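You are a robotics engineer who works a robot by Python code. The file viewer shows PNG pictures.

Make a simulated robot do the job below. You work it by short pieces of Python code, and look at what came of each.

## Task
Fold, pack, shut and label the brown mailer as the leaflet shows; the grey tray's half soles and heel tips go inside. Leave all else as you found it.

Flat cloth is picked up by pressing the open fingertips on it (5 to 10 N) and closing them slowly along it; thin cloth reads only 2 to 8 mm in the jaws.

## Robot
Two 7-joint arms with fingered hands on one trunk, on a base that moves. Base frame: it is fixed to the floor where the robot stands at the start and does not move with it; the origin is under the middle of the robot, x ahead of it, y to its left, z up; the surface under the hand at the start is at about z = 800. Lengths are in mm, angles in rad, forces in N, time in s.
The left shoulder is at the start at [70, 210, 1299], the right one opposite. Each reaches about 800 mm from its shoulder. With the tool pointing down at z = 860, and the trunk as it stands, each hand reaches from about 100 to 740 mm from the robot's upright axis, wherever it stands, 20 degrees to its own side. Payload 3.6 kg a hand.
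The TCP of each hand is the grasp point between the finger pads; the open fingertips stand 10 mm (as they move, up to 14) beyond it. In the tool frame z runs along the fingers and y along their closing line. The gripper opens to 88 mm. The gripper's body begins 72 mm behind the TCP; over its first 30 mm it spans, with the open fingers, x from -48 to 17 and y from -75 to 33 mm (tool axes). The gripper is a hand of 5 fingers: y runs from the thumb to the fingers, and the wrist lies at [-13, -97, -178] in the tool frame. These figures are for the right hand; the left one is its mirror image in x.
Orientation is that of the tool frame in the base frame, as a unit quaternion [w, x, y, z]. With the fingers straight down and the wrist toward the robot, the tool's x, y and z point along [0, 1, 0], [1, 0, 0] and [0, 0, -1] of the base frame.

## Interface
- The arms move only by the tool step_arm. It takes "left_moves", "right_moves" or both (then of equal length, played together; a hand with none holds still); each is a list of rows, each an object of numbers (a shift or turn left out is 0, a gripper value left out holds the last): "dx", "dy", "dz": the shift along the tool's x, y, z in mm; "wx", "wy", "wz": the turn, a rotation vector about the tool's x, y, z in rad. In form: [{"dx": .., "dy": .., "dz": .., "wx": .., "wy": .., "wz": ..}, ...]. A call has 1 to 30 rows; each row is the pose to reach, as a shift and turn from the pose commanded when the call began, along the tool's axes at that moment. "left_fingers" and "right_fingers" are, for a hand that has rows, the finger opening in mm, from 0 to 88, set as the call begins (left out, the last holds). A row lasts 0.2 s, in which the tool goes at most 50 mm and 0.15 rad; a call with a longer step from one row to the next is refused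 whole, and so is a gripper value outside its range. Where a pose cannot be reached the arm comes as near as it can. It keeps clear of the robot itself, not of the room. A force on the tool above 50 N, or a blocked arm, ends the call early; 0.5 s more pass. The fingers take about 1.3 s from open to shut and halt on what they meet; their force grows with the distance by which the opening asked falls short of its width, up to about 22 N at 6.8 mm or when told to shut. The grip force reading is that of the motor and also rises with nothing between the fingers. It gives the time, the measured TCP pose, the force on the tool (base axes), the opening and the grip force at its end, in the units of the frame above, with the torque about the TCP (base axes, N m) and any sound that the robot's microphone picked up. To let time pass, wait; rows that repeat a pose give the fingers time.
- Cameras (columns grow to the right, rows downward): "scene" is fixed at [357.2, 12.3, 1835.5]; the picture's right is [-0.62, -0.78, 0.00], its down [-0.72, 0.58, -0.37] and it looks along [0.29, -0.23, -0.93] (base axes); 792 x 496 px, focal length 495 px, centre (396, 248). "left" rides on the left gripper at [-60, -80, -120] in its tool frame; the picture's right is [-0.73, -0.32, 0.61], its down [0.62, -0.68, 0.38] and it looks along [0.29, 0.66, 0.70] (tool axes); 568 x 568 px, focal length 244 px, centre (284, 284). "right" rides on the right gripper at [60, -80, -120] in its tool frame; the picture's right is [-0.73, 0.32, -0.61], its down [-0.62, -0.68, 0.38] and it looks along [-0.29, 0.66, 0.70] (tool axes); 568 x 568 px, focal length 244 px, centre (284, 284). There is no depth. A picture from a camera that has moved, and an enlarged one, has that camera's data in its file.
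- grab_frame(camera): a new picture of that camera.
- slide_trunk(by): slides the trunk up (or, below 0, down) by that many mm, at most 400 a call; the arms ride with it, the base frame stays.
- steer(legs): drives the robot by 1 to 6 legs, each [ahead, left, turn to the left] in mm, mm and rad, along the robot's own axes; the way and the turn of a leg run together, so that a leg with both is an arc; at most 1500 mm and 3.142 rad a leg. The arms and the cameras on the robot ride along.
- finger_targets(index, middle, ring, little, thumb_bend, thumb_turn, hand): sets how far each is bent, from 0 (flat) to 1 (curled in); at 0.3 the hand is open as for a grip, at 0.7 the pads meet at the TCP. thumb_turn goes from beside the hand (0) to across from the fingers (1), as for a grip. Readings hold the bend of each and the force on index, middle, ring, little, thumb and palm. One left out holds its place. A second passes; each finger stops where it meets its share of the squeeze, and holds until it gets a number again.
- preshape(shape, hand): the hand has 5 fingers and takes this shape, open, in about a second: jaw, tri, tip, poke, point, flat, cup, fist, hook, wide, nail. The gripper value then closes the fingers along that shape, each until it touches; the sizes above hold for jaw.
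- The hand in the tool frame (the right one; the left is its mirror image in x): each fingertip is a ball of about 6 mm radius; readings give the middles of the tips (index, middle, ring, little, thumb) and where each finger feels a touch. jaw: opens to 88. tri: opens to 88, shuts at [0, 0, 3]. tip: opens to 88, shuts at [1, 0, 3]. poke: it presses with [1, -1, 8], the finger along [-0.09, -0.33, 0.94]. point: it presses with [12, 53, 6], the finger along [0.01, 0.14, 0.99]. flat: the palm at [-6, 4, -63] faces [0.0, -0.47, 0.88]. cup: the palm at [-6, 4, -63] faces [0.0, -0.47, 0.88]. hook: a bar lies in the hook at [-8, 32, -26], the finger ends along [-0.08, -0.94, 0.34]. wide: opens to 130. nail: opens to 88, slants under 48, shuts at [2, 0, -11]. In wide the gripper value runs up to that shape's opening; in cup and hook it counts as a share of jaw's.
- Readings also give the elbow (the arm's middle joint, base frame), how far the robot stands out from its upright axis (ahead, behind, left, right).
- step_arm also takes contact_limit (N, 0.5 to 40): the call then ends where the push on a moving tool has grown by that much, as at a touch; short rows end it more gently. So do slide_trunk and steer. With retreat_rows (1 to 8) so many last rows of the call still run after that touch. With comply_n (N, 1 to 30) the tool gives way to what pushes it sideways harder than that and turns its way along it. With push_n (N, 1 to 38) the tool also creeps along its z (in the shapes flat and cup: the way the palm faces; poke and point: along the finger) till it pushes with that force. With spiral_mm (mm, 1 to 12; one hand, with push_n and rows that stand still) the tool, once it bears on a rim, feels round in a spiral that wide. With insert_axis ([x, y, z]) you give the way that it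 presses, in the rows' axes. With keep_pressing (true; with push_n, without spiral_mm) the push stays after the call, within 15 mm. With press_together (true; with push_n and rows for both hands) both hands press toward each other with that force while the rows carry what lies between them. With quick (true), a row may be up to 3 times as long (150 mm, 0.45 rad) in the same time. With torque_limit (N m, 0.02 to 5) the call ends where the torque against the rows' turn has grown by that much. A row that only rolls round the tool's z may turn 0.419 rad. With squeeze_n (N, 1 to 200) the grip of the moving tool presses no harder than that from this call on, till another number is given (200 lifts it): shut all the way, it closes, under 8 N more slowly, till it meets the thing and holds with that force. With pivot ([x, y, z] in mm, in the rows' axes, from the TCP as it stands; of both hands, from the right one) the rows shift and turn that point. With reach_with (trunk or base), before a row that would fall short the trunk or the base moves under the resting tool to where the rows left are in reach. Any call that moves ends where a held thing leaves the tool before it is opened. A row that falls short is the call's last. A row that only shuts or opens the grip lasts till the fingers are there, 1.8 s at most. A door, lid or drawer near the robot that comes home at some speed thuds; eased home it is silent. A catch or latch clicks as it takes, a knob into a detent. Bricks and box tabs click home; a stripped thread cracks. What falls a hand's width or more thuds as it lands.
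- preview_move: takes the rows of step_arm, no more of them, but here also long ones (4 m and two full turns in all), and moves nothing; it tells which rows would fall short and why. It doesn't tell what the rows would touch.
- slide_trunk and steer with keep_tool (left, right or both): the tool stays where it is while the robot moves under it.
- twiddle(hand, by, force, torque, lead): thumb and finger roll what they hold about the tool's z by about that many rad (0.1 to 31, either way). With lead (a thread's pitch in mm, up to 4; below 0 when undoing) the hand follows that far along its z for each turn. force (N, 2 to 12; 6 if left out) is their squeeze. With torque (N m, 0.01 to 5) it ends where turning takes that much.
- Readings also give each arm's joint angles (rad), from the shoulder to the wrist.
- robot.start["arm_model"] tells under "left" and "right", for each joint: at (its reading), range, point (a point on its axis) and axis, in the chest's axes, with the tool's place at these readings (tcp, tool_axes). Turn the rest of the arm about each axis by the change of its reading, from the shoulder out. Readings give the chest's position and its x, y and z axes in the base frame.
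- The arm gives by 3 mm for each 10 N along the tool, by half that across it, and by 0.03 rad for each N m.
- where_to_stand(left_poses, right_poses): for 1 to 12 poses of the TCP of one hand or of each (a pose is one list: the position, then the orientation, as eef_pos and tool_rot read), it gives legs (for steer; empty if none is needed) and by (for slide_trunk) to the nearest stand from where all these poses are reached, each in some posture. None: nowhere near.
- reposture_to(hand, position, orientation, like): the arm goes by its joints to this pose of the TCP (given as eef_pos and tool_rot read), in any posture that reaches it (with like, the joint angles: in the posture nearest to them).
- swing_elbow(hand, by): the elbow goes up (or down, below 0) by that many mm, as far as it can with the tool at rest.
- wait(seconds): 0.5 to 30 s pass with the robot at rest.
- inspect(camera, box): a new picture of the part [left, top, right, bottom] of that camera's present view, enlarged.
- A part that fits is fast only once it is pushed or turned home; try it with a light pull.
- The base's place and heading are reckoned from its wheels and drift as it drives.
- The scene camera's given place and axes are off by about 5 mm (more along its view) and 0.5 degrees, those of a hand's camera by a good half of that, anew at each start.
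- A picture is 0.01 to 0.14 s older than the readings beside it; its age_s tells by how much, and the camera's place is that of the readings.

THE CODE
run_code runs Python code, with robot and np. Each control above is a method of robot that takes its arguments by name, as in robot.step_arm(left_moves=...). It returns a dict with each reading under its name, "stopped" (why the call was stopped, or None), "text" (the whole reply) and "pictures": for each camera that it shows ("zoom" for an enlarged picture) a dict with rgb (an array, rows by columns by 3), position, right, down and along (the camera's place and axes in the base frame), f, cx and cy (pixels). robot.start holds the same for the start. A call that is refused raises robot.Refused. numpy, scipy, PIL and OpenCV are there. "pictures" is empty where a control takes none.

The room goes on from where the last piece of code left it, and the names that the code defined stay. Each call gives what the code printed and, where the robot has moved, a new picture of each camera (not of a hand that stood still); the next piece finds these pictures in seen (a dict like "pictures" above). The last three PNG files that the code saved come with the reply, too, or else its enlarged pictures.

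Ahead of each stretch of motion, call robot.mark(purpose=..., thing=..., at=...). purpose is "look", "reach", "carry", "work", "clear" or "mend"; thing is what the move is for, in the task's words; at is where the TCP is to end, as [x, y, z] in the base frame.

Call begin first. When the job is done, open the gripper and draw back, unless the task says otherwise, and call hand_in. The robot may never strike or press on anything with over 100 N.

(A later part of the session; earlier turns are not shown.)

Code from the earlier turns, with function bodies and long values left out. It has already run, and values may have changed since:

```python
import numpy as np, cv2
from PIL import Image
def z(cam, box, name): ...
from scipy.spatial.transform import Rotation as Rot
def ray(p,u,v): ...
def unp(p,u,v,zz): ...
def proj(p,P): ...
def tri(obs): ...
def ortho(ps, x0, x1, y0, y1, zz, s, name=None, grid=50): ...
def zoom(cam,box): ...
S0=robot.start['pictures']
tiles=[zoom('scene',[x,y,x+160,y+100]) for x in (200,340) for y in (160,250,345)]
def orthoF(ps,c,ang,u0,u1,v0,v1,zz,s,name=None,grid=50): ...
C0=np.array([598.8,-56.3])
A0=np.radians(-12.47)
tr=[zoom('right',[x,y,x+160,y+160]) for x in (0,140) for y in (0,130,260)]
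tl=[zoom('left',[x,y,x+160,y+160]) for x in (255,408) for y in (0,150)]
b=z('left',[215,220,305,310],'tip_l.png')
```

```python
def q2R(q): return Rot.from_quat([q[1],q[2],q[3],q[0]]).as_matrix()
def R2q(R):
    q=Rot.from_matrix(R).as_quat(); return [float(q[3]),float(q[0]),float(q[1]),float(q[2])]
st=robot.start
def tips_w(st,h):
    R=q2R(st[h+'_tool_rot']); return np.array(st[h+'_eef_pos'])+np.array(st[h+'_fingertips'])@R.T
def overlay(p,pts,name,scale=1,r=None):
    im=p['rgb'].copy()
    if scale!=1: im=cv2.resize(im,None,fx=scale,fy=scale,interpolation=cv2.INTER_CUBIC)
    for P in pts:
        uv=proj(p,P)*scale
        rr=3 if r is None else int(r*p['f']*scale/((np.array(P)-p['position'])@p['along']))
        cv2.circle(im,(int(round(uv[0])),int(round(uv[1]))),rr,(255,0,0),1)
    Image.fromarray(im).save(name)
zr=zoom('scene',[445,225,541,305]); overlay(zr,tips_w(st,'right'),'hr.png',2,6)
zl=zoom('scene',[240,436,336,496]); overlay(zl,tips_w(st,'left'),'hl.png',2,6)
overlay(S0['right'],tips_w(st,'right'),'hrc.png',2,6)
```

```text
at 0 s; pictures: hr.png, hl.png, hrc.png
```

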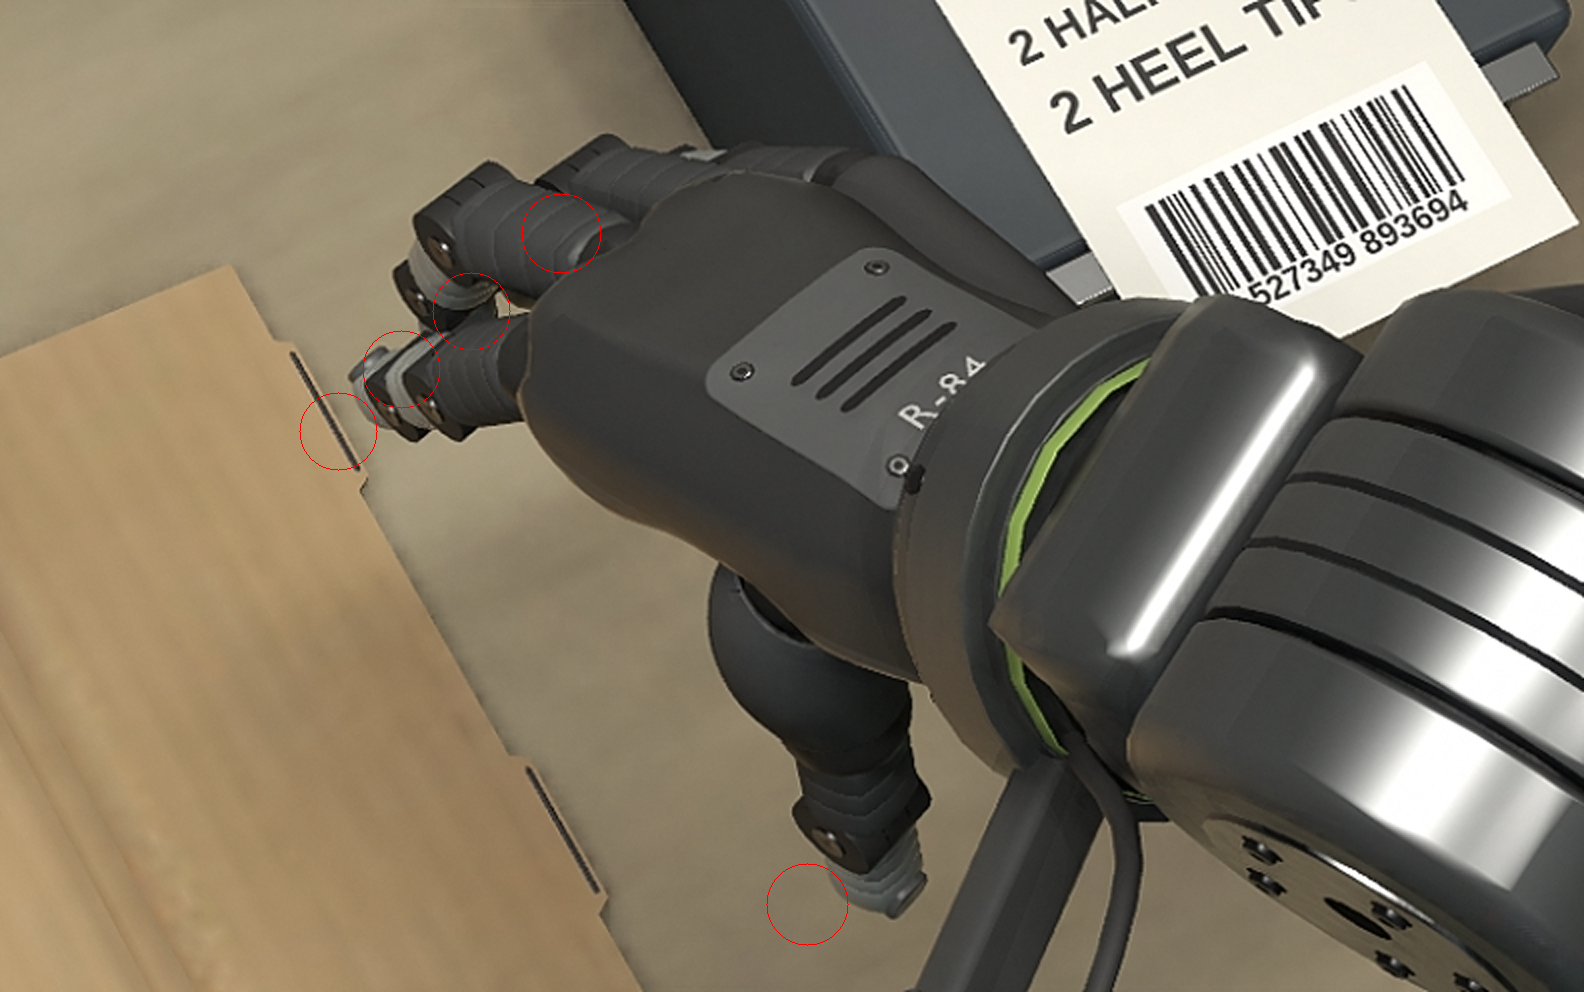

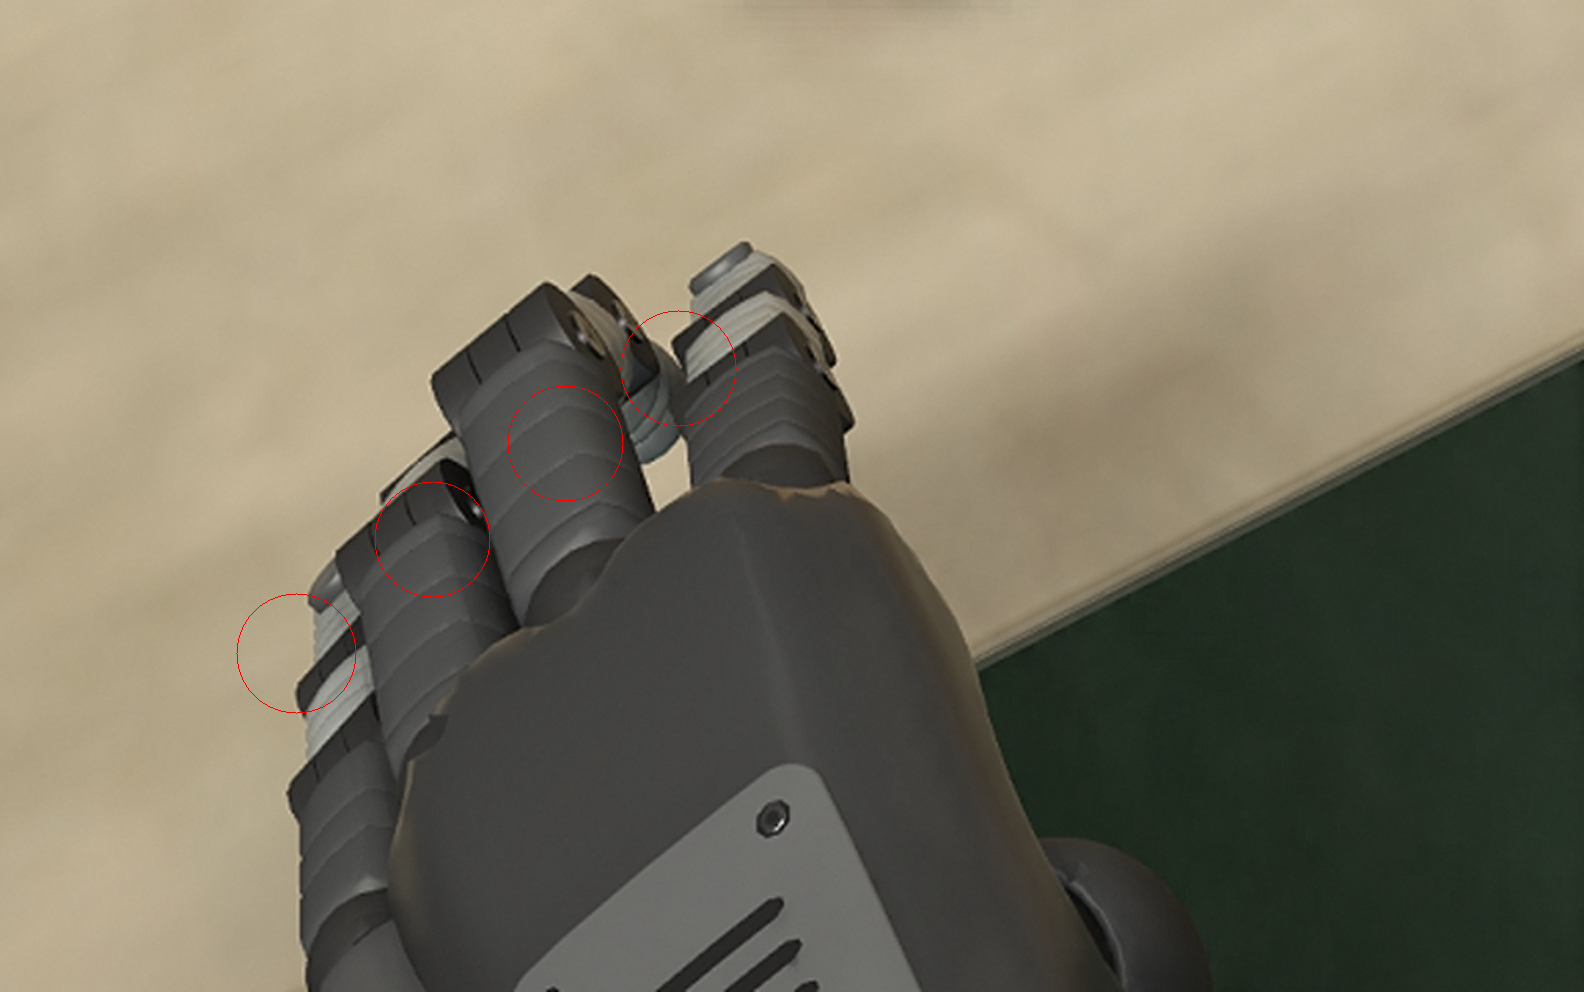

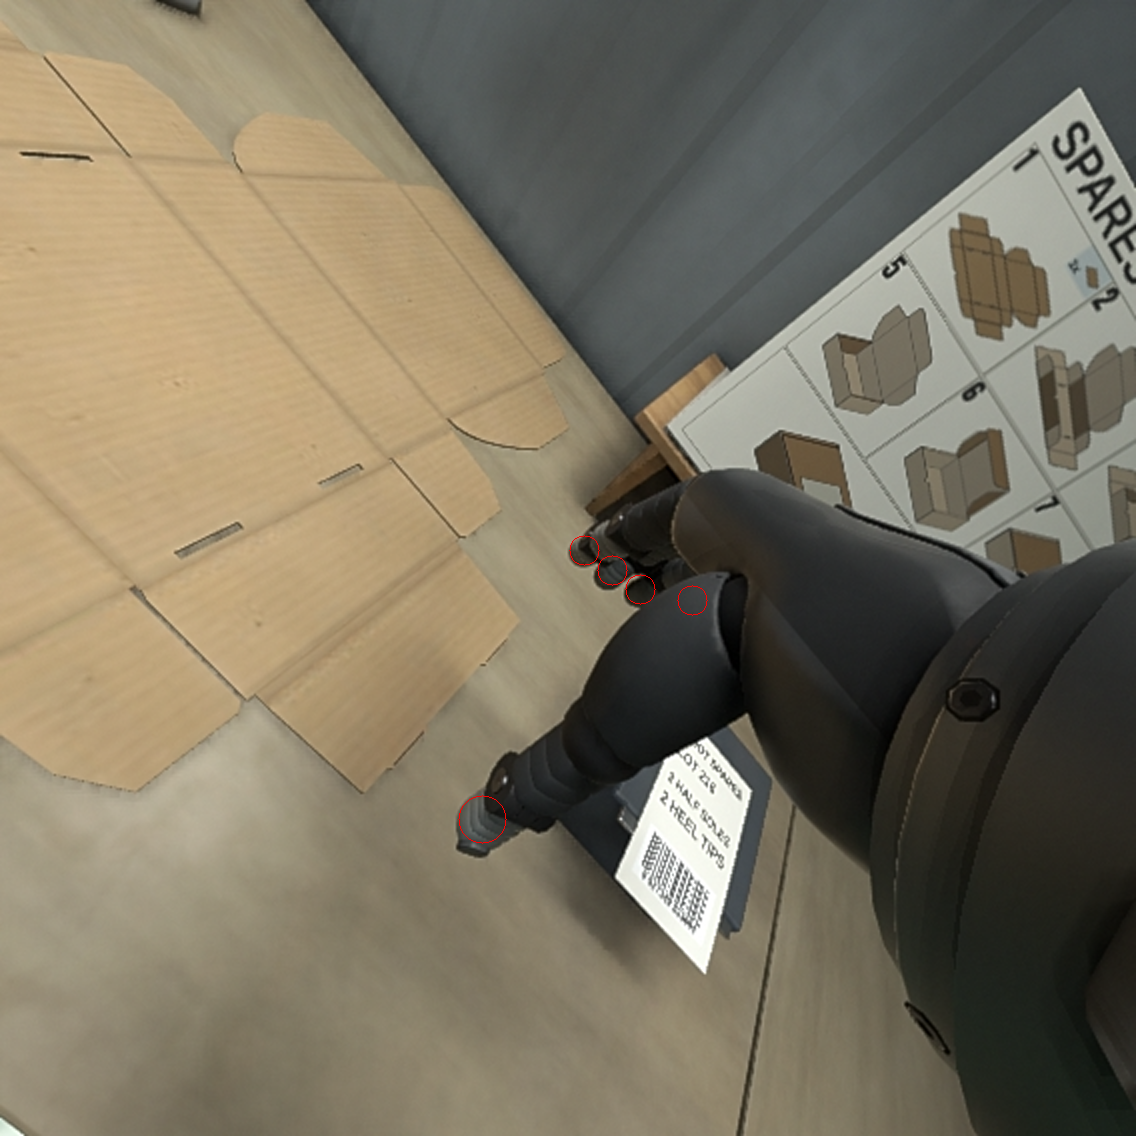

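```python
from scipy.optimize import least_squares
def Rz(a): return Rot.from_rotvec([0,0,a]).as_matrix()
def opx(px,py,c=C0,ang=A0,u1=420,v1=320,s=2.0,zz=802):
    U=u1-py/s;V=v1-px/s
    return np.array([c[0]+np.cos(ang)*U-np.sin(ang)*V,c[1]+np.sin(ang)*U+np.cos(ang)*V,zz])
corr=[((661,412),(648,423),(648,400)),((721,278),(707,292),(709,263)),((687,185),(674,201),(675,169)),((846,425),(829,437),(836,411)),
((521,854),(507,856),(506,846)),((561,919),None,(546,913)),((704,835),(688,839),(691,828)),((831,756),(813,761),(820,746)),
((981,952),(961,955),None),((941,1080),(920,1081),None),((502,983),None,(487,977)),((147,749),None,(130,742)),
((288,270),(281,281),(273,258)),((998,270),(979,288),None),((1190,689),(1167,698),None),((1189,993),(1165,997),None),((94,687),None,(77,682)),((238,1110),None,(222,1105))]
def camR(p): return np.stack([p['right'],p['down'],p['along']],1)
def fix(p,d):
    # d: 3 shift, 3 rot in the camera's own axes
    R=camR(p); U_,_,V_=np.linalg.svd(R); R=U_@V_
    R2=R@Rot.from_rotvec(d[3:]).as_matrix()
    q=dict(p); q['position']=p['position']+R@d[:3]; q['right'],q['down'],q['along']=R2[:,0],R2[:,1],R2[:,2]
    return q
names=['scene','right','left']
obs=[]
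for i,c in enumerate(corr):
    for n,px in zip(names,c):
        if px: obs.append((i,n,proj(S0[n],opx(px[0]+.5,px[1]+.5))))
tr_=tips_w(st,'right');tl_=tips_w(st,'left')
known=[('scene',zr,tr_[0],(385/2,392/2),4),('scene',zr,tr_[4],(876/2,876/2),4),('scene',zl,tl_[0],(742/2,300/2),5),('scene',zl,tl_[1],(630/2,412/2),5),
('right',S0['right'],tr_[4],(481/2,826/2),2.5),('right',S0['right'],tr_[0],(584/2,555/2),1.5),('right',S0['right'],tr_[1],(610/2,573/2),1.5),
('left',b,tl_[0],(377,315),8),('left',b,tl_[1],(295,387),8),('left',b,tl_[2],(200,445),8)]
def resid(x):
    D={n:x[6*k:6*k+6] for k,n in enumerate(names)}; zt=x[18]; P=x[19:].reshape(-1,2)
    r=[]
    cams={n:fix(S0[n],D[n]) for n in names}
    for i,n,uv in obs: r+=list((proj(cams[n],[*P[i],zt])-uv)/0.25)
    for n,p,X,uv,s in known: r+=list((proj(fix(p,D[n]),X)-np.array(uv))/s)
    r+=list(D['scene'][:3]/np.array([4,4,7]))+list(D['scene'][3:]/0.007)
    for n in('right','left'): r+=list(D[n][:3]/2.5)+list(D[n][3:]/0.005)
    r.append((zt-803)/3)
    return np.array(r)
x0=np.r_[np.zeros(18),803,np.array([opx(*c[0])[:2] for c in corr]).ravel()]
sol=least_squares(resid,x0,x_scale=np.r_[np.tile([1,1,1,.002,.002,.002],3),np.ones(len(x0)-18)])
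np.set_printoptions(precision=3,suppress=True,linewidth=160)
print(sol.x[:18].reshape(3,6),sol.x[18],np.sqrt(np.mean(sol.fun**2)))
print(sol.fun[2*len(obs):])
DC={n:sol.x[6*k:6*k+6] for k,n in enumerate(names)}
print((sol.x[19:]-x0[19:]).reshape(-1,2).mean(0))
```

```text
[[-0.582  0.746  5.292 -0.006 -0.008  0.001]
 [ 0.499 -0.726 -2.28   0.005  0.001 -0.003]
 [ 0.978  1.358 -0.162 -0.005 -0.004  0.002]] 802.8601603038205 0.47748628991591446
[ 1.375 -0.007 -0.809 -1.031  0.578  2.419  0.411 -1.33  -0.227 -1.076 -0.537 -0.008 -0.087  0.384 -0.708  0.22   0.495 -0.405 -0.471  0.034 -0.146  0.187
  0.756 -0.792 -1.141  0.102  0.2   -0.29  -0.912  1.043  0.162 -0.61   0.391  0.543 -0.065 -0.908 -0.863  0.435 -0.047]
[-0.26  10.833]
at 0 s; pictures: none, as the robot has not moved
```

```python
AM=robot.start['arm_model']
def fk(h,q):
    m=AM[h]; R=np.eye(3); t=np.zeros(3); pts=[]; axs=[]
    for i in range(7):
        a=np.array(m['axis'][i]); a=a/np.linalg.norm(a); p=np.array(m['point'][i])
        pts.append(R@p+t); axs.append(R@a)
        Ri=Rot.from_rotvec(a*(q[i]-m['at'][i])).as_matrix()
        t=t+R@(p-Ri@p); R=R@Ri
    return R@np.array(m['tcp'])+t, R@np.array(m['tool_axes']).T, np.array(pts), np.array(axs)
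def ik(h,p,R,q0,it=80):
    rg=np.array(AM[h]['range']); q=np.array(q0,float); mid=rg.mean(1); half=(rg[:,1]-rg[:,0])/2
    for k in range(it):
        pp,RR,pts,axs=fk(h,q)
        e=np.r_[(p-pp)/300,Rot.from_matrix(R@RR.T).as_rotvec()]
        J=np.concatenate([np.cross(axs,pp-pts).T/300,axs.T])
        s=(q-mid)/half
        w=np.ones(7)
        Jp=J.T@np.linalg.inv(J@J.T+1e-3*np.eye(6))
        dq=Jp@e
        blocked=((q<=rg[:,0]+1e-3)&(dq<0))|((q>=rg[:,1]-1e-3)&(dq>0))
        if blocked.any():
            J2=J*(~blocked); Jp=J2.T@np.linalg.inv(J2@J2.T+1e-3*np.eye(6)); dq=Jp@e
        elif k<it-15:
            dq+=(np.eye(7)-Jp@J)@(-0.15*s**5)
        n=np.abs(dq).max()
        if n>0.25: dq*=0.25/n
        q=np.clip(q+dq,rg[:,0],rg[:,1])
        if n<2e-4: break
    pp,RR,pts,axs=fk(h,q)
    return q,np.linalg.norm(p-pp),np.linalg.norm(Rot.from_matrix(R@RR.T).as_rotvec()),pts
R0=np.array([[0,1,0],[1,0,0],[0,0,-1.]]).T
def Rx(a): return Rot.from_rotvec([a,0,0]).as_matrix()
def Ry(a): return Rot.from_rotvec([0,a,0]).as_matrix()
D=np.radians
def ori(h,yaw=0,pitch=0,roll=0):
    # box frame; yaw>0 turns the fingers inward (toward the other hand); pitch>0 tips the tool's z forward; roll>0 supinates about the hand's own axis
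    s=1 if h=='right' else -1
    ax=np.array([0,0.6035,0.7973])
    return Rz(s*D(yaw))@Ry(-D(pitch))@R0@Rot.from_rotvec(ax*s*D(roll)).as_matrix()
for h in('right',):
  for dz in (0,-100,100):
    chest=np.array([-480,0,1299+dz])
    for nm,p,o in [('front thumb',(-115,-60,835),(0,35,0)),('front thumb y',(-115,-60,835),(30,35,0)),('hold',(0,-60,812),(45,0,0)),('side fing',(0,-330,820),(90,-10,0)),('side fing p20',(0,-330,820),(90,20,0)),('side 60',(0,-330,820),(60,0,0)),('pinch',(0,-125,840),(90,0,0)),('pinch70',(0,-125,840),(70,0,0)),
       ('palmup',(170,-170,850),(70,0,150)),('palmside',(100,-170,880),(60,20,90)),('wing thumb',(200,-110,830),(45,30,0))]:
        q,e1,e2,pts=ik(h,np.array(p)-chest,ori(h,*o),AM[h]['at'],200)
        print(dz,nm,q.round(2),round(e1,1),round(e2,2),'elb',(pts[3]+chest).round(),'wr',(pts[5]+chest).round())
print(ori('right',0,0,90).round(2))
```

```text
0 front thumb [-0.64 -0.4  -0.11  1.81 -0.28  0.06 -0.13] 0.0 0.0 elb [-557.  -87. 1057.] wr [-296.  -73.  925.]
0 front thumb y [-0.41  0.35 -0.47  1.86 -0.13 -0.08  0.24] 0.0 0.0 elb [-504. -302. 1020.] wr [-266. -162.  925.]
0 hold [ 0.49  0.5  -1.03  1.52  0.65 -0.77  0.06] 0.0 0.0 elb [-265. -334. 1058.] wr [ -60. -137.  990.]
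0 side fing [ 0.79  0.84 -1.22  1.06  1.78 -1.07 -1.61] 0.0 0.0 elb [-245. -420. 1149.] wr [  13. -395. 1012.]
0 side fing p20 [ 0.92  0.65 -1.75  0.4   2.86 -1.41 -2.32] 8.6 0.03 elb [-206. -373. 1138.] wr [   3. -475.  961.]
0 side 60 [ 0.41  0.87 -0.7   1.21  1.66 -0.9  -1.25] 0.0 0.0 elb [-306. -431. 1113.] wr [ -38. -420.  998.]
0 pinch [ 0.78  0.63 -1.22  1.31  1.63 -0.94 -1.21] 0.0 0.0 elb [-219. -369. 1119.] wr [  13. -222. 1018.]
0 pinch70 [ 0.65  0.69 -1.11  1.48  1.34 -0.79 -0.73] 0.0 0.0 elb [-248. -384. 1105.] wr [ -21. -220. 1018.]
0 palmup [ 1.03  0.15 -0.26  0.03  1.07 -1.07  0.86] 28.4 0.02 elb [-137. -248. 1166.] wr [ 100. -297. 1001.]
0 palmside [ 0.57  0.44 -0.48  0.86  1.68 -0.97  0.08] 0.0 0.0 elb [-237. -330. 1076.] wr [  38. -337.  978.]
0 wing thumb [ 0.77  0.04 -0.09  0.34  1.59 -0.74 -1.83] 25.6 0.01 elb [-177. -221. 1101.] wr [  71. -227.  945.]
-100 front thumb [-0.38  0.29 -0.74  2.18 -1.09 -0.89  1.1 ] 0.0 0.0 elb [-504. -278.  913.] wr [-296.  -73.  925.]
-100 front thumb y [-0.36  0.55 -0.56  2.23 -0.31 -0.43  0.57] 0.0 0.0 elb [-484. -356.  938.] wr [-266. -162.  925.]
-100 hold [ 0.82  0.68 -1.29  1.81  0.74 -0.88  0.37] 0.0 0.0 elb [-219. -380. 1030.] wr [ -60. -137.  990.]
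-100 side fing [ 0.61  0.89 -0.68  1.37  1.5  -1.41 -1.39] 0.0 0.0 elb [-275. -438. 1043.] wr [  13. -395. 1012.]
-100 side fing p20 [ 0.81  0.92 -1.09  0.93  2.32 -1.41 -1.92] 0.0 0.0 elb [-254. -439. 1068.] wr [  13. -482.  954.]
-100 side 60 [ 0.54  1.11 -0.83  1.52  1.73 -0.91 -1.  ] 0.0 0.0 elb [-314. -475. 1076.] wr [ -38. -420.  998.]
-100 pinch [ 1.01  0.78 -1.34  1.58  1.71 -0.98 -0.99] 0.0 0.0 elb [-207. -405. 1078.] wr [  13. -222. 1018.]
-100 pinch70 [ 0.9   0.84 -1.26  1.74  1.4  -0.85 -0.49] 0.0 0.0 elb [-230. -420. 1067.] wr [ -21. -220. 1018.]
-100 palmup [ 1.04  0.46 -1.08  0.67  1.74 -1.1   1.31] 0.0 0.0 elb [-158. -324. 1067.] wr [ 124. -309.  990.]
-100 palmside [ 0.61  0.67 -0.63  1.26  1.71 -0.92  0.45] 0.0 0.0 elb [-248. -388. 1009.] wr [  39. -337.  978.]
-100 wing thumb [ 0.7   0.26 -0.45  0.89  1.5  -0.67 -1.18] 0.0 0.0 elb [-199. -276.  986.] wr [  87. -241.  935.]
100 front thumb [-0.28  0.12 -0.66  1.33  1.32  0.68 -1.11] 0.0 0.0 elb [-473. -229. 1098.] wr [-296.  -73.  925.]
100 front thumb y [-0.27  0.27 -0.54  1.38  0.17  0.24 -0.06] 0.0 0.0 elb [-466. -278. 1104.] wr [-266. -162.  925.]
100 hold [ 0.42  0.3  -0.97  1.06  0.75 -0.51 -0.27] 0.0 0.0 elb [-274. -277. 1132.] wr [ -60. -137.  990.]
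100 side fing [ 0.77  0.36 -0.76  0.15  1.49 -1.12 -2.16] 2.7 0.0 elb [-191. -299. 1204.] wr [  10. -393. 1014.]
100 side fing p20 [ 0.75  0.42 -0.61  0.05  1.78 -1.41 -2.44] 49.5 0.12 elb [-199. -318. 1205.] wr [ -29. -445. 1003.]
100 side 60 [ 0.47  0.52 -0.47  0.61  1.55 -0.96 -1.7 ] 0.0 0.0 elb [-266. -350. 1167.] wr [ -38. -420.  998.]
100 pinch [ 0.63  0.37 -1.03  0.83  1.59 -0.95 -1.58] 0.0 0.0 elb [-225. -298. 1171.] wr [  13. -222. 1018.]
100 pinch70 [ 0.5   0.44 -0.92  1.05  1.37 -0.76 -1.13] 0.0 0.0 elb [-260. -320. 1155.] wr [ -21. -220. 1018.]
100 palmup [ 0.89  0.1  -0.19  0.03  1.02 -0.94  0.78] 86.7 0.06 elb [-156. -236. 1229.] wr [  58. -270. 1033.]
100 palmside [ 0.8   0.18 -0.05  0.03  1.48 -1.02 -0.55] 34.3 0.01 elb [-175. -264. 1210.] wr [  18. -319.  997.]
100 wing thumb [ 0.75 -0.04  0.02  0.13  1.77 -0.73 -2.19] 105.8 0.05 elb [-181. -198. 1196.] wr [  26. -187.  989.]
[[ 0.8   0.36  0.48]
 [ 0.   -0.8   0.6 ]
 [ 0.6  -0.48 -0.64]]
at 0 s; pictures: none, as the robot has not moved
```

```python
def cal(p,n): return fix(p,DC[n])
T0=[cal(p,'scene') for p in [S0['scene']]+tiles]
def s2w(px,py): # nominal ortho px -> calibrated world on z=803
    uv=proj(S0['scene'],opx(px,py)); return unp(cal(S0['scene'],'scene'),*uv,803)
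sl=np.array([s2w(*p) for p in [(400.5,753),(880.5,754),(400,927),(880,928)]])
cen=sl.mean(0); dv=(sl[0]+sl[2]-sl[1]-sl[3])/2
A1=np.arctan2(dv[1],dv[0])-np.pi/2
print(cen,np.degrees(A1),np.linalg.norm(dv),np.linalg.norm(sl[0]-sl[2]))
C1=cen[:2]
TEMPL=orthoF(T0,C1,A1,-220,420,-320,320,803,2.0,'f_scene.png')
tt=[cal(zoom('scene',[x,y,x+160,y+100]),'scene') for x,y in ((62,280),(62,372))]
TRAY0=orthoF([T0[0]]+tt,C1,A1,-100,300,230,590,818,3.0,'f_tray.png')
```

```text
[598.981 -45.852 803.   ] -12.584522068278378 238.42106514747465 86.49367799930462
at 0 s; pictures: f_scene.png, f_tray.png
```

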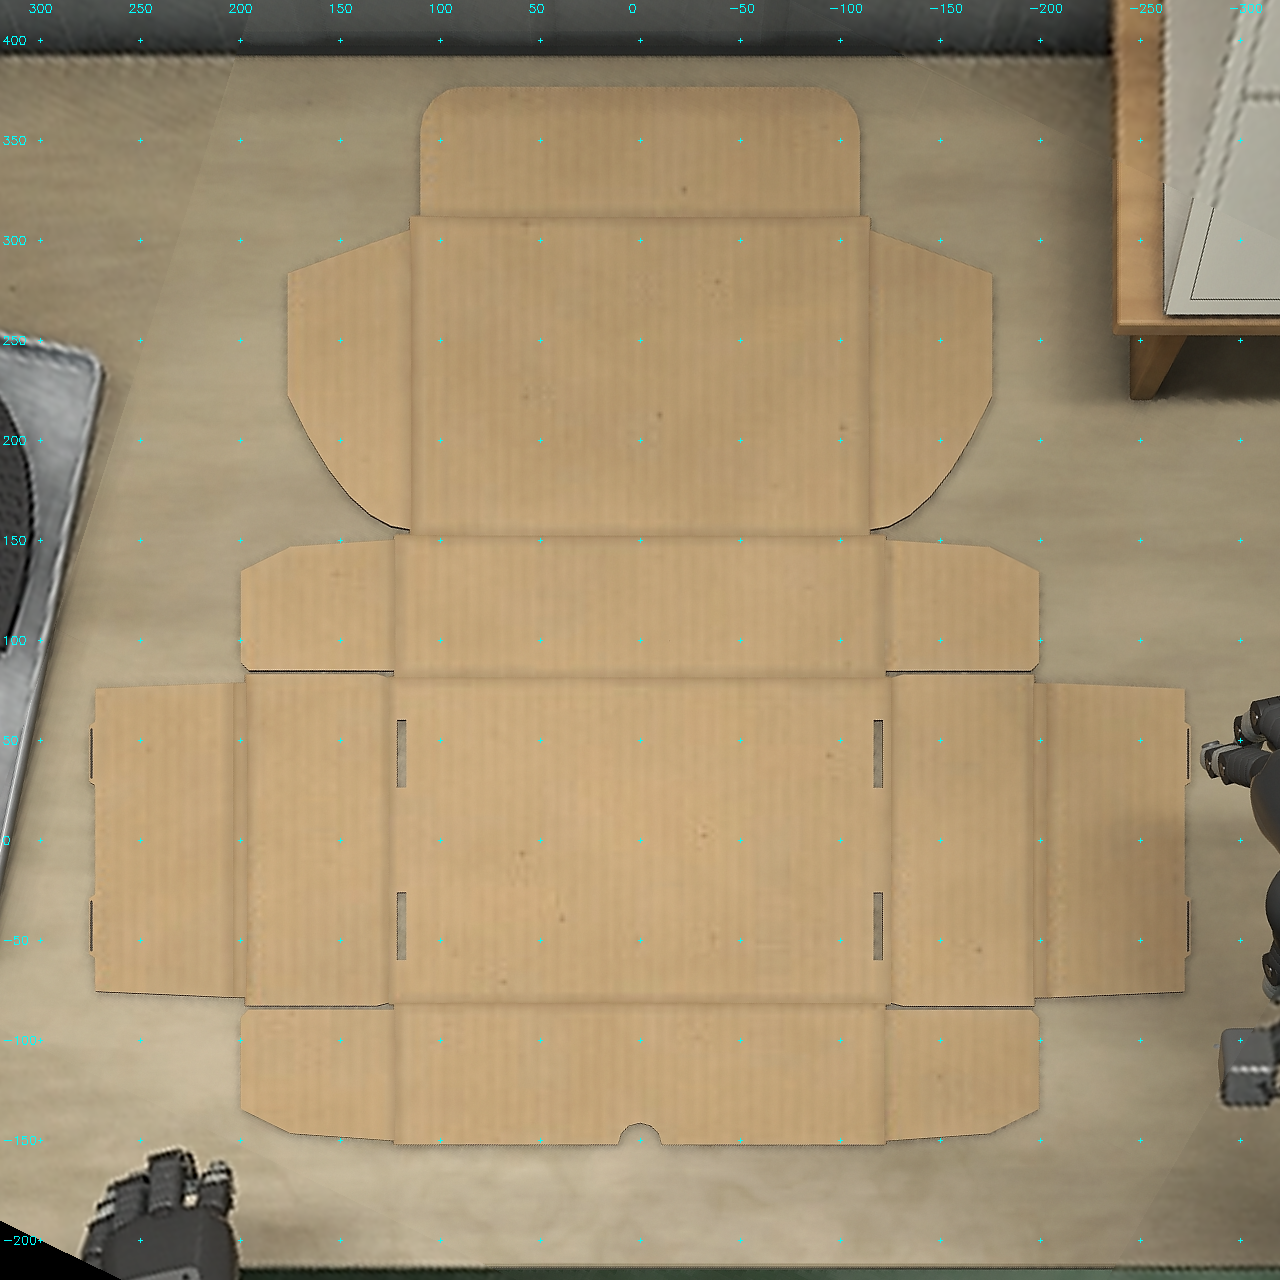

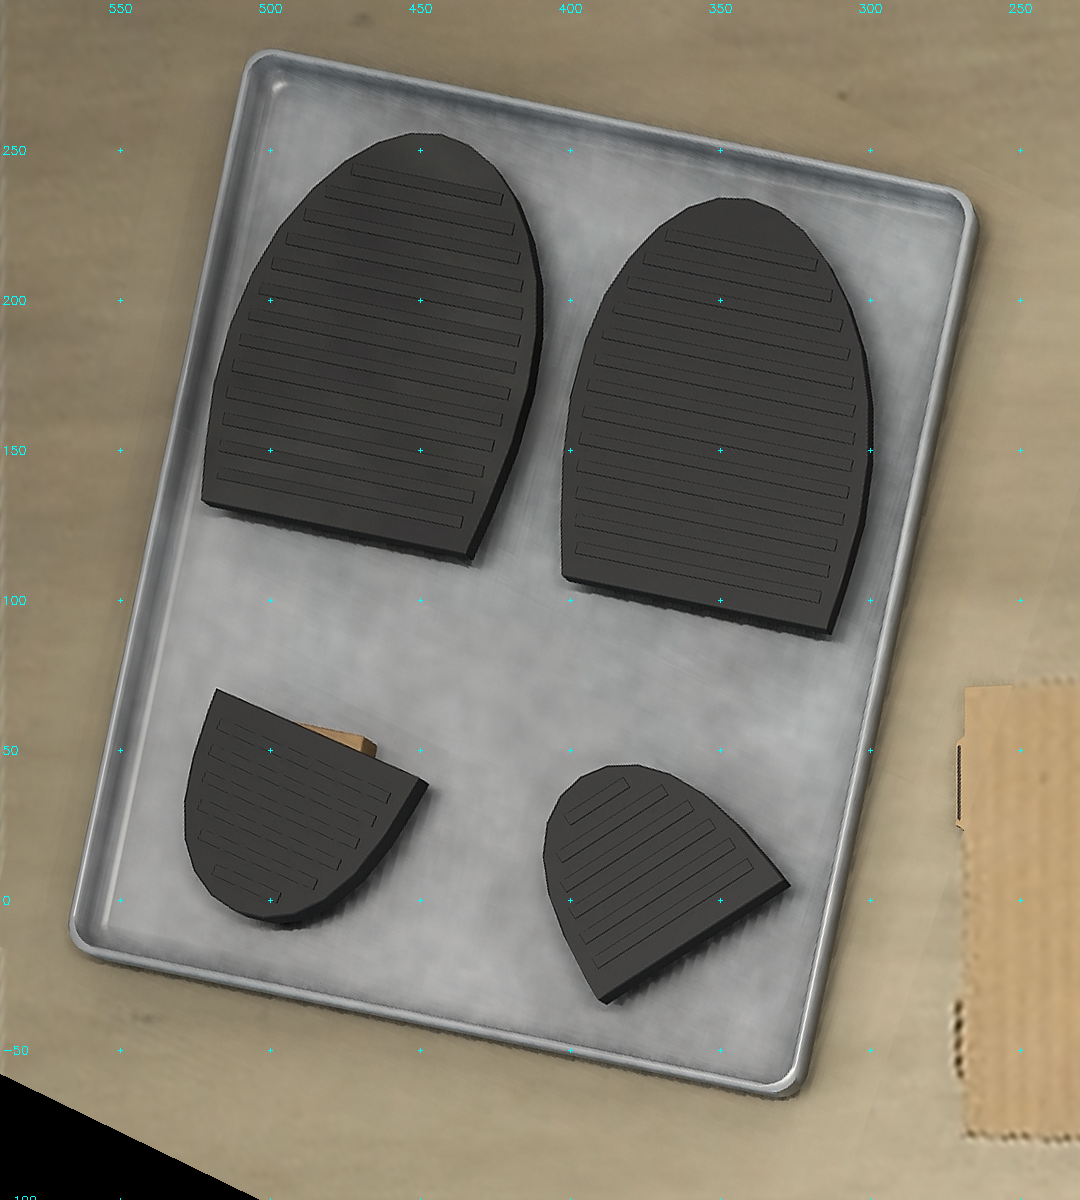

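```python
import pickle
LOG=[]
def show(r,hs=('left','right'),tips=False):
    s=f"t={r['t']} stopped={r['stopped']}"
    for h in hs:
        p=toB(r[h+'_eef_pos']); f=Rz(-BA)@np.array(r[h+'_ft_force'])
        s+=f"\n {h}: pB={p.round(1)} fB={f.round(1)} w={r[h+'_width']} ff={r[h+'_finger forces']} q={np.round(r[h+'_joint angles'],2)}"
        if tips: s+=f"\n   tipsB={[tuple(float(x) for x in toB(t).round(1)) for t in tips_w(r,h)]}"
    known_=set(robot.start.keys())
    for k in r:
        if k not in known_: s+=f"\n  {k}: {r[k]}"
    print(s)
BC=C1.copy();BA=A1
def toW(p): return Rz(BA)@np.array(p,float)+np.r_[BC,0]
def toB(p): return Rz(-BA)@(np.array(p,float)-np.r_[BC,0])
tgt=toW([-470,10,0])[:2]; cur=np.array(st['robot x, y, heading'])
dth=A1-cur[2]; dl=(Rz(-cur[2]-dth/2)@np.r_[tgt-cur[:2],0])[:2]
print(tgt,dl,dth)
robot.mark(purpose='reach',thing='brown mailer',at=[570,20,922])
r=robot.steer(legs=[[float(dl[0]),float(dl[1]),float(dth)]])
print(r['text']); last=r
```

```text
[142.451  66.311] [136.252  85.633] -0.21864134488134435
t: 2.2
left_eef_pos: [593.9, 161.7, 922.9]
left_tool_rot: [-0.001, 0.777, 0.629, 0.0]
left_ft_force: [0.1, 0.4, -0.2]
left_ft_torque: [0.02, -0.01, -0.05]
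left_width: 87.7
left_finger_force: 0.0
left_shape: jaw
left_bend: [0.3, 0.3, 0.3, 0.3, 0.3, 0.97]
left_finger forces: [0.0, 0.0, 0.0, 0.0, 0.0, 0.0]
left_fingertips: [[-5.0, 48.4, 1.6], [8.4, 50.0, 3.3], [23.3, 50.5, -0.1], [36.4, 48.2, -15.6], [-0.5, -50.9, 1.6]]
left_joint angles: [-0.134, 0.236, -0.195, 2.215, 0.026, -1.408, 0.298]
left_elbow: [261.3, 326.2, 999.6]
right_eef_pos: [570.1, -311.2, 970.8]
right_tool_rot: [-0.001, 0.778, 0.629, 0.001]
right_ft_force: [0.2, -0.4, -0.5]
right_ft_torque: [0.01, 0.01, 0.01]
right_width: 87.5
right_finger_force: 0.0
right_shape: jaw
right_bend: [0.3, 0.3, 0.3, 0.3, 0.3, 0.97]
right_finger forces: [0.1, 0.1, 0.0, 0.0, 0.0, 0.0]
right_fingertips: [[4.3, 49.2, 2.9], [-9.6, 50.6, 2.2], [-23.1, 50.3, -0.6], [-36.3, 47.9, -16.0], [0.5, -49.8, 0.8]]
right_joint angles: [0.131, 0.613, -0.129, 2.019, 0.456, -1.381, 0.36]
right_elbow: [198.8, -331.6, 1051.8]
trunk travel left (down, up): [-835.0, 105.0]
robot x, y, heading: [150.3, 72.4, -0.209]
stands out: [556.0, 267.0, 336.0, 458.0]
chest position: [148.8, 68.7, 1298.5]
chest axes: [[0.9782, -0.2076, -0.0008], [0.2076, 0.9782, 0.0008], [0.0007, -0.0009, 1.0]]
at 2 s; pictures: scene, right, left
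```

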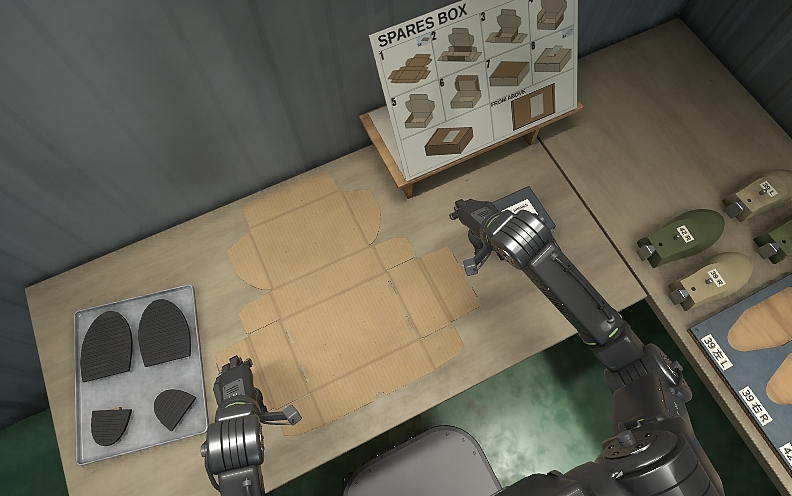

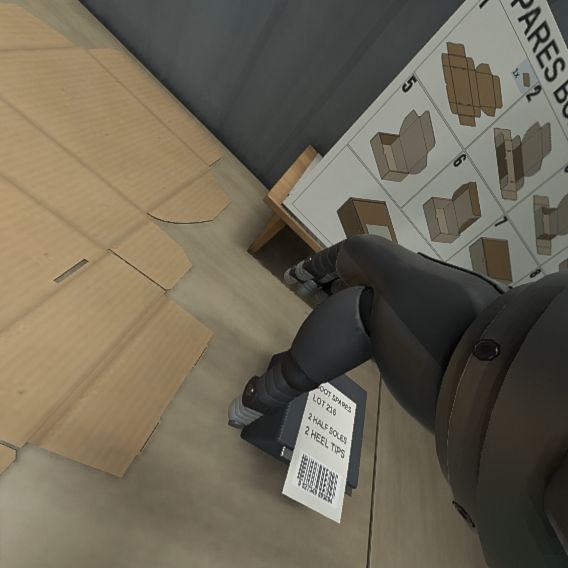

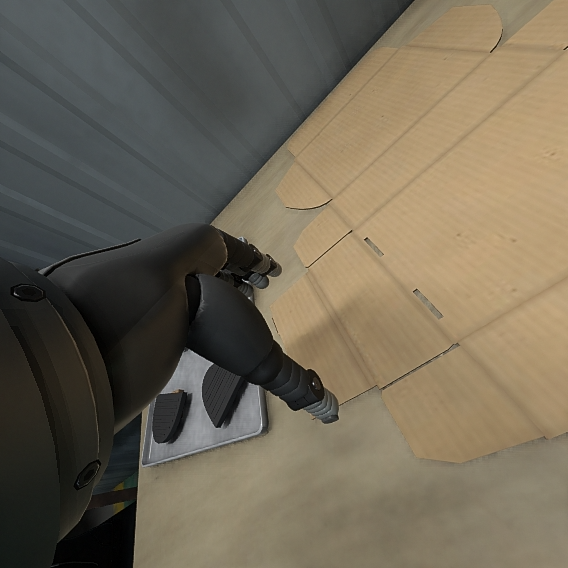

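```python
def hp(im):
    g=cv2.cvtColor(im,cv2.COLOR_RGB2LAB).astype(np.float32)
    L=g[...,0]; return cv2.GaussianBlur(L,(0,0),1.5)-cv2.GaussianBlur(L,(0,0),6)
def tilesof(cam,box,n):
    l,t,r_,b_=box; out=[]
    for i in range(n[0]):
        for j in range(n[1]):
            w=(r_-l)/n[0];h=(b_-t)/n[1]
            out.append(cal(zoom(cam,[int(l+i*w),int(t+j*h),int(np.ceil(l+(i+1)*w))+0,int(np.ceil(t+(j+1)*h))]),cam))
    return out
S1=dict(seen)
a=orthoF([cal(S1['left'],'left')]+tilesof('left',[260,0,568,470],(2,3)),C1,A1,-220,420,-320,320,803,2.0,'f_left.png')
b_=orthoF([cal(S1['right'],'right')]+tilesof('right',[0,0,240,490],(1,2)),C1,A1,-220,420,-320,320,803,2.0,'f_right.png')
def match(im,pts,w=30,sr=30):
    A=hp(TEMPL);B=hp(im);out=[]
    for (u,v) in pts:
        x=int((320-v)*2);y=int((420-u)*2)
        t=A[y-w:y+w,x-w:x+w]; s=B[y-w-sr:y+w+sr,x-w-sr:x+w+sr]
        m=cv2.matchTemplate(s,t,cv2.TM_CCOEFF_NORMED); _,mx,_,l=cv2.minMaxLoc(m)
        out.append((u,v,-(l[1]-sr)/2,-(l[0]-sr)/2,round(mx,2)))
    return np.array(out)
print(match(a,[(43,119),(-43,119),(83,197),(-83,197),(153,120),(-146,175),(-150,0)],45))
print(match(b_,[(43,-119),(83,-197),(-83,-197),(153,-120),(76,-272),(-76,-272),(310,-115)],45))
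```

```text
[[  43.    119.      3.      4.5     0.86]
 [ -43.    119.      2.5     4.      0.75]
 [  83.    197.      2.5     5.5     0.97]
 [ -83.    197.      2.      4.5     0.96]
 [ 153.    120.      3.      6.      0.91]
 [-146.    175.      2.      4.5     0.88]
 [-150.      0.     15.     15.      0.  ]]
[[  43.   -119.      3.      7.      0.87]
 [  83.   -197.      4.      7.      0.97]
 [ -83.   -197.      4.      5.      0.23]
 [ 153.   -120.      3.      7.5     0.95]
 [  76.   -272.      4.5     7.      0.85]
 [ -76.   -272.      4.5     5.5     0.79]
 [ 310.   -115.      3.      9.      0.91]]
at 2 s; pictures: f_left.png, f_right.png
```

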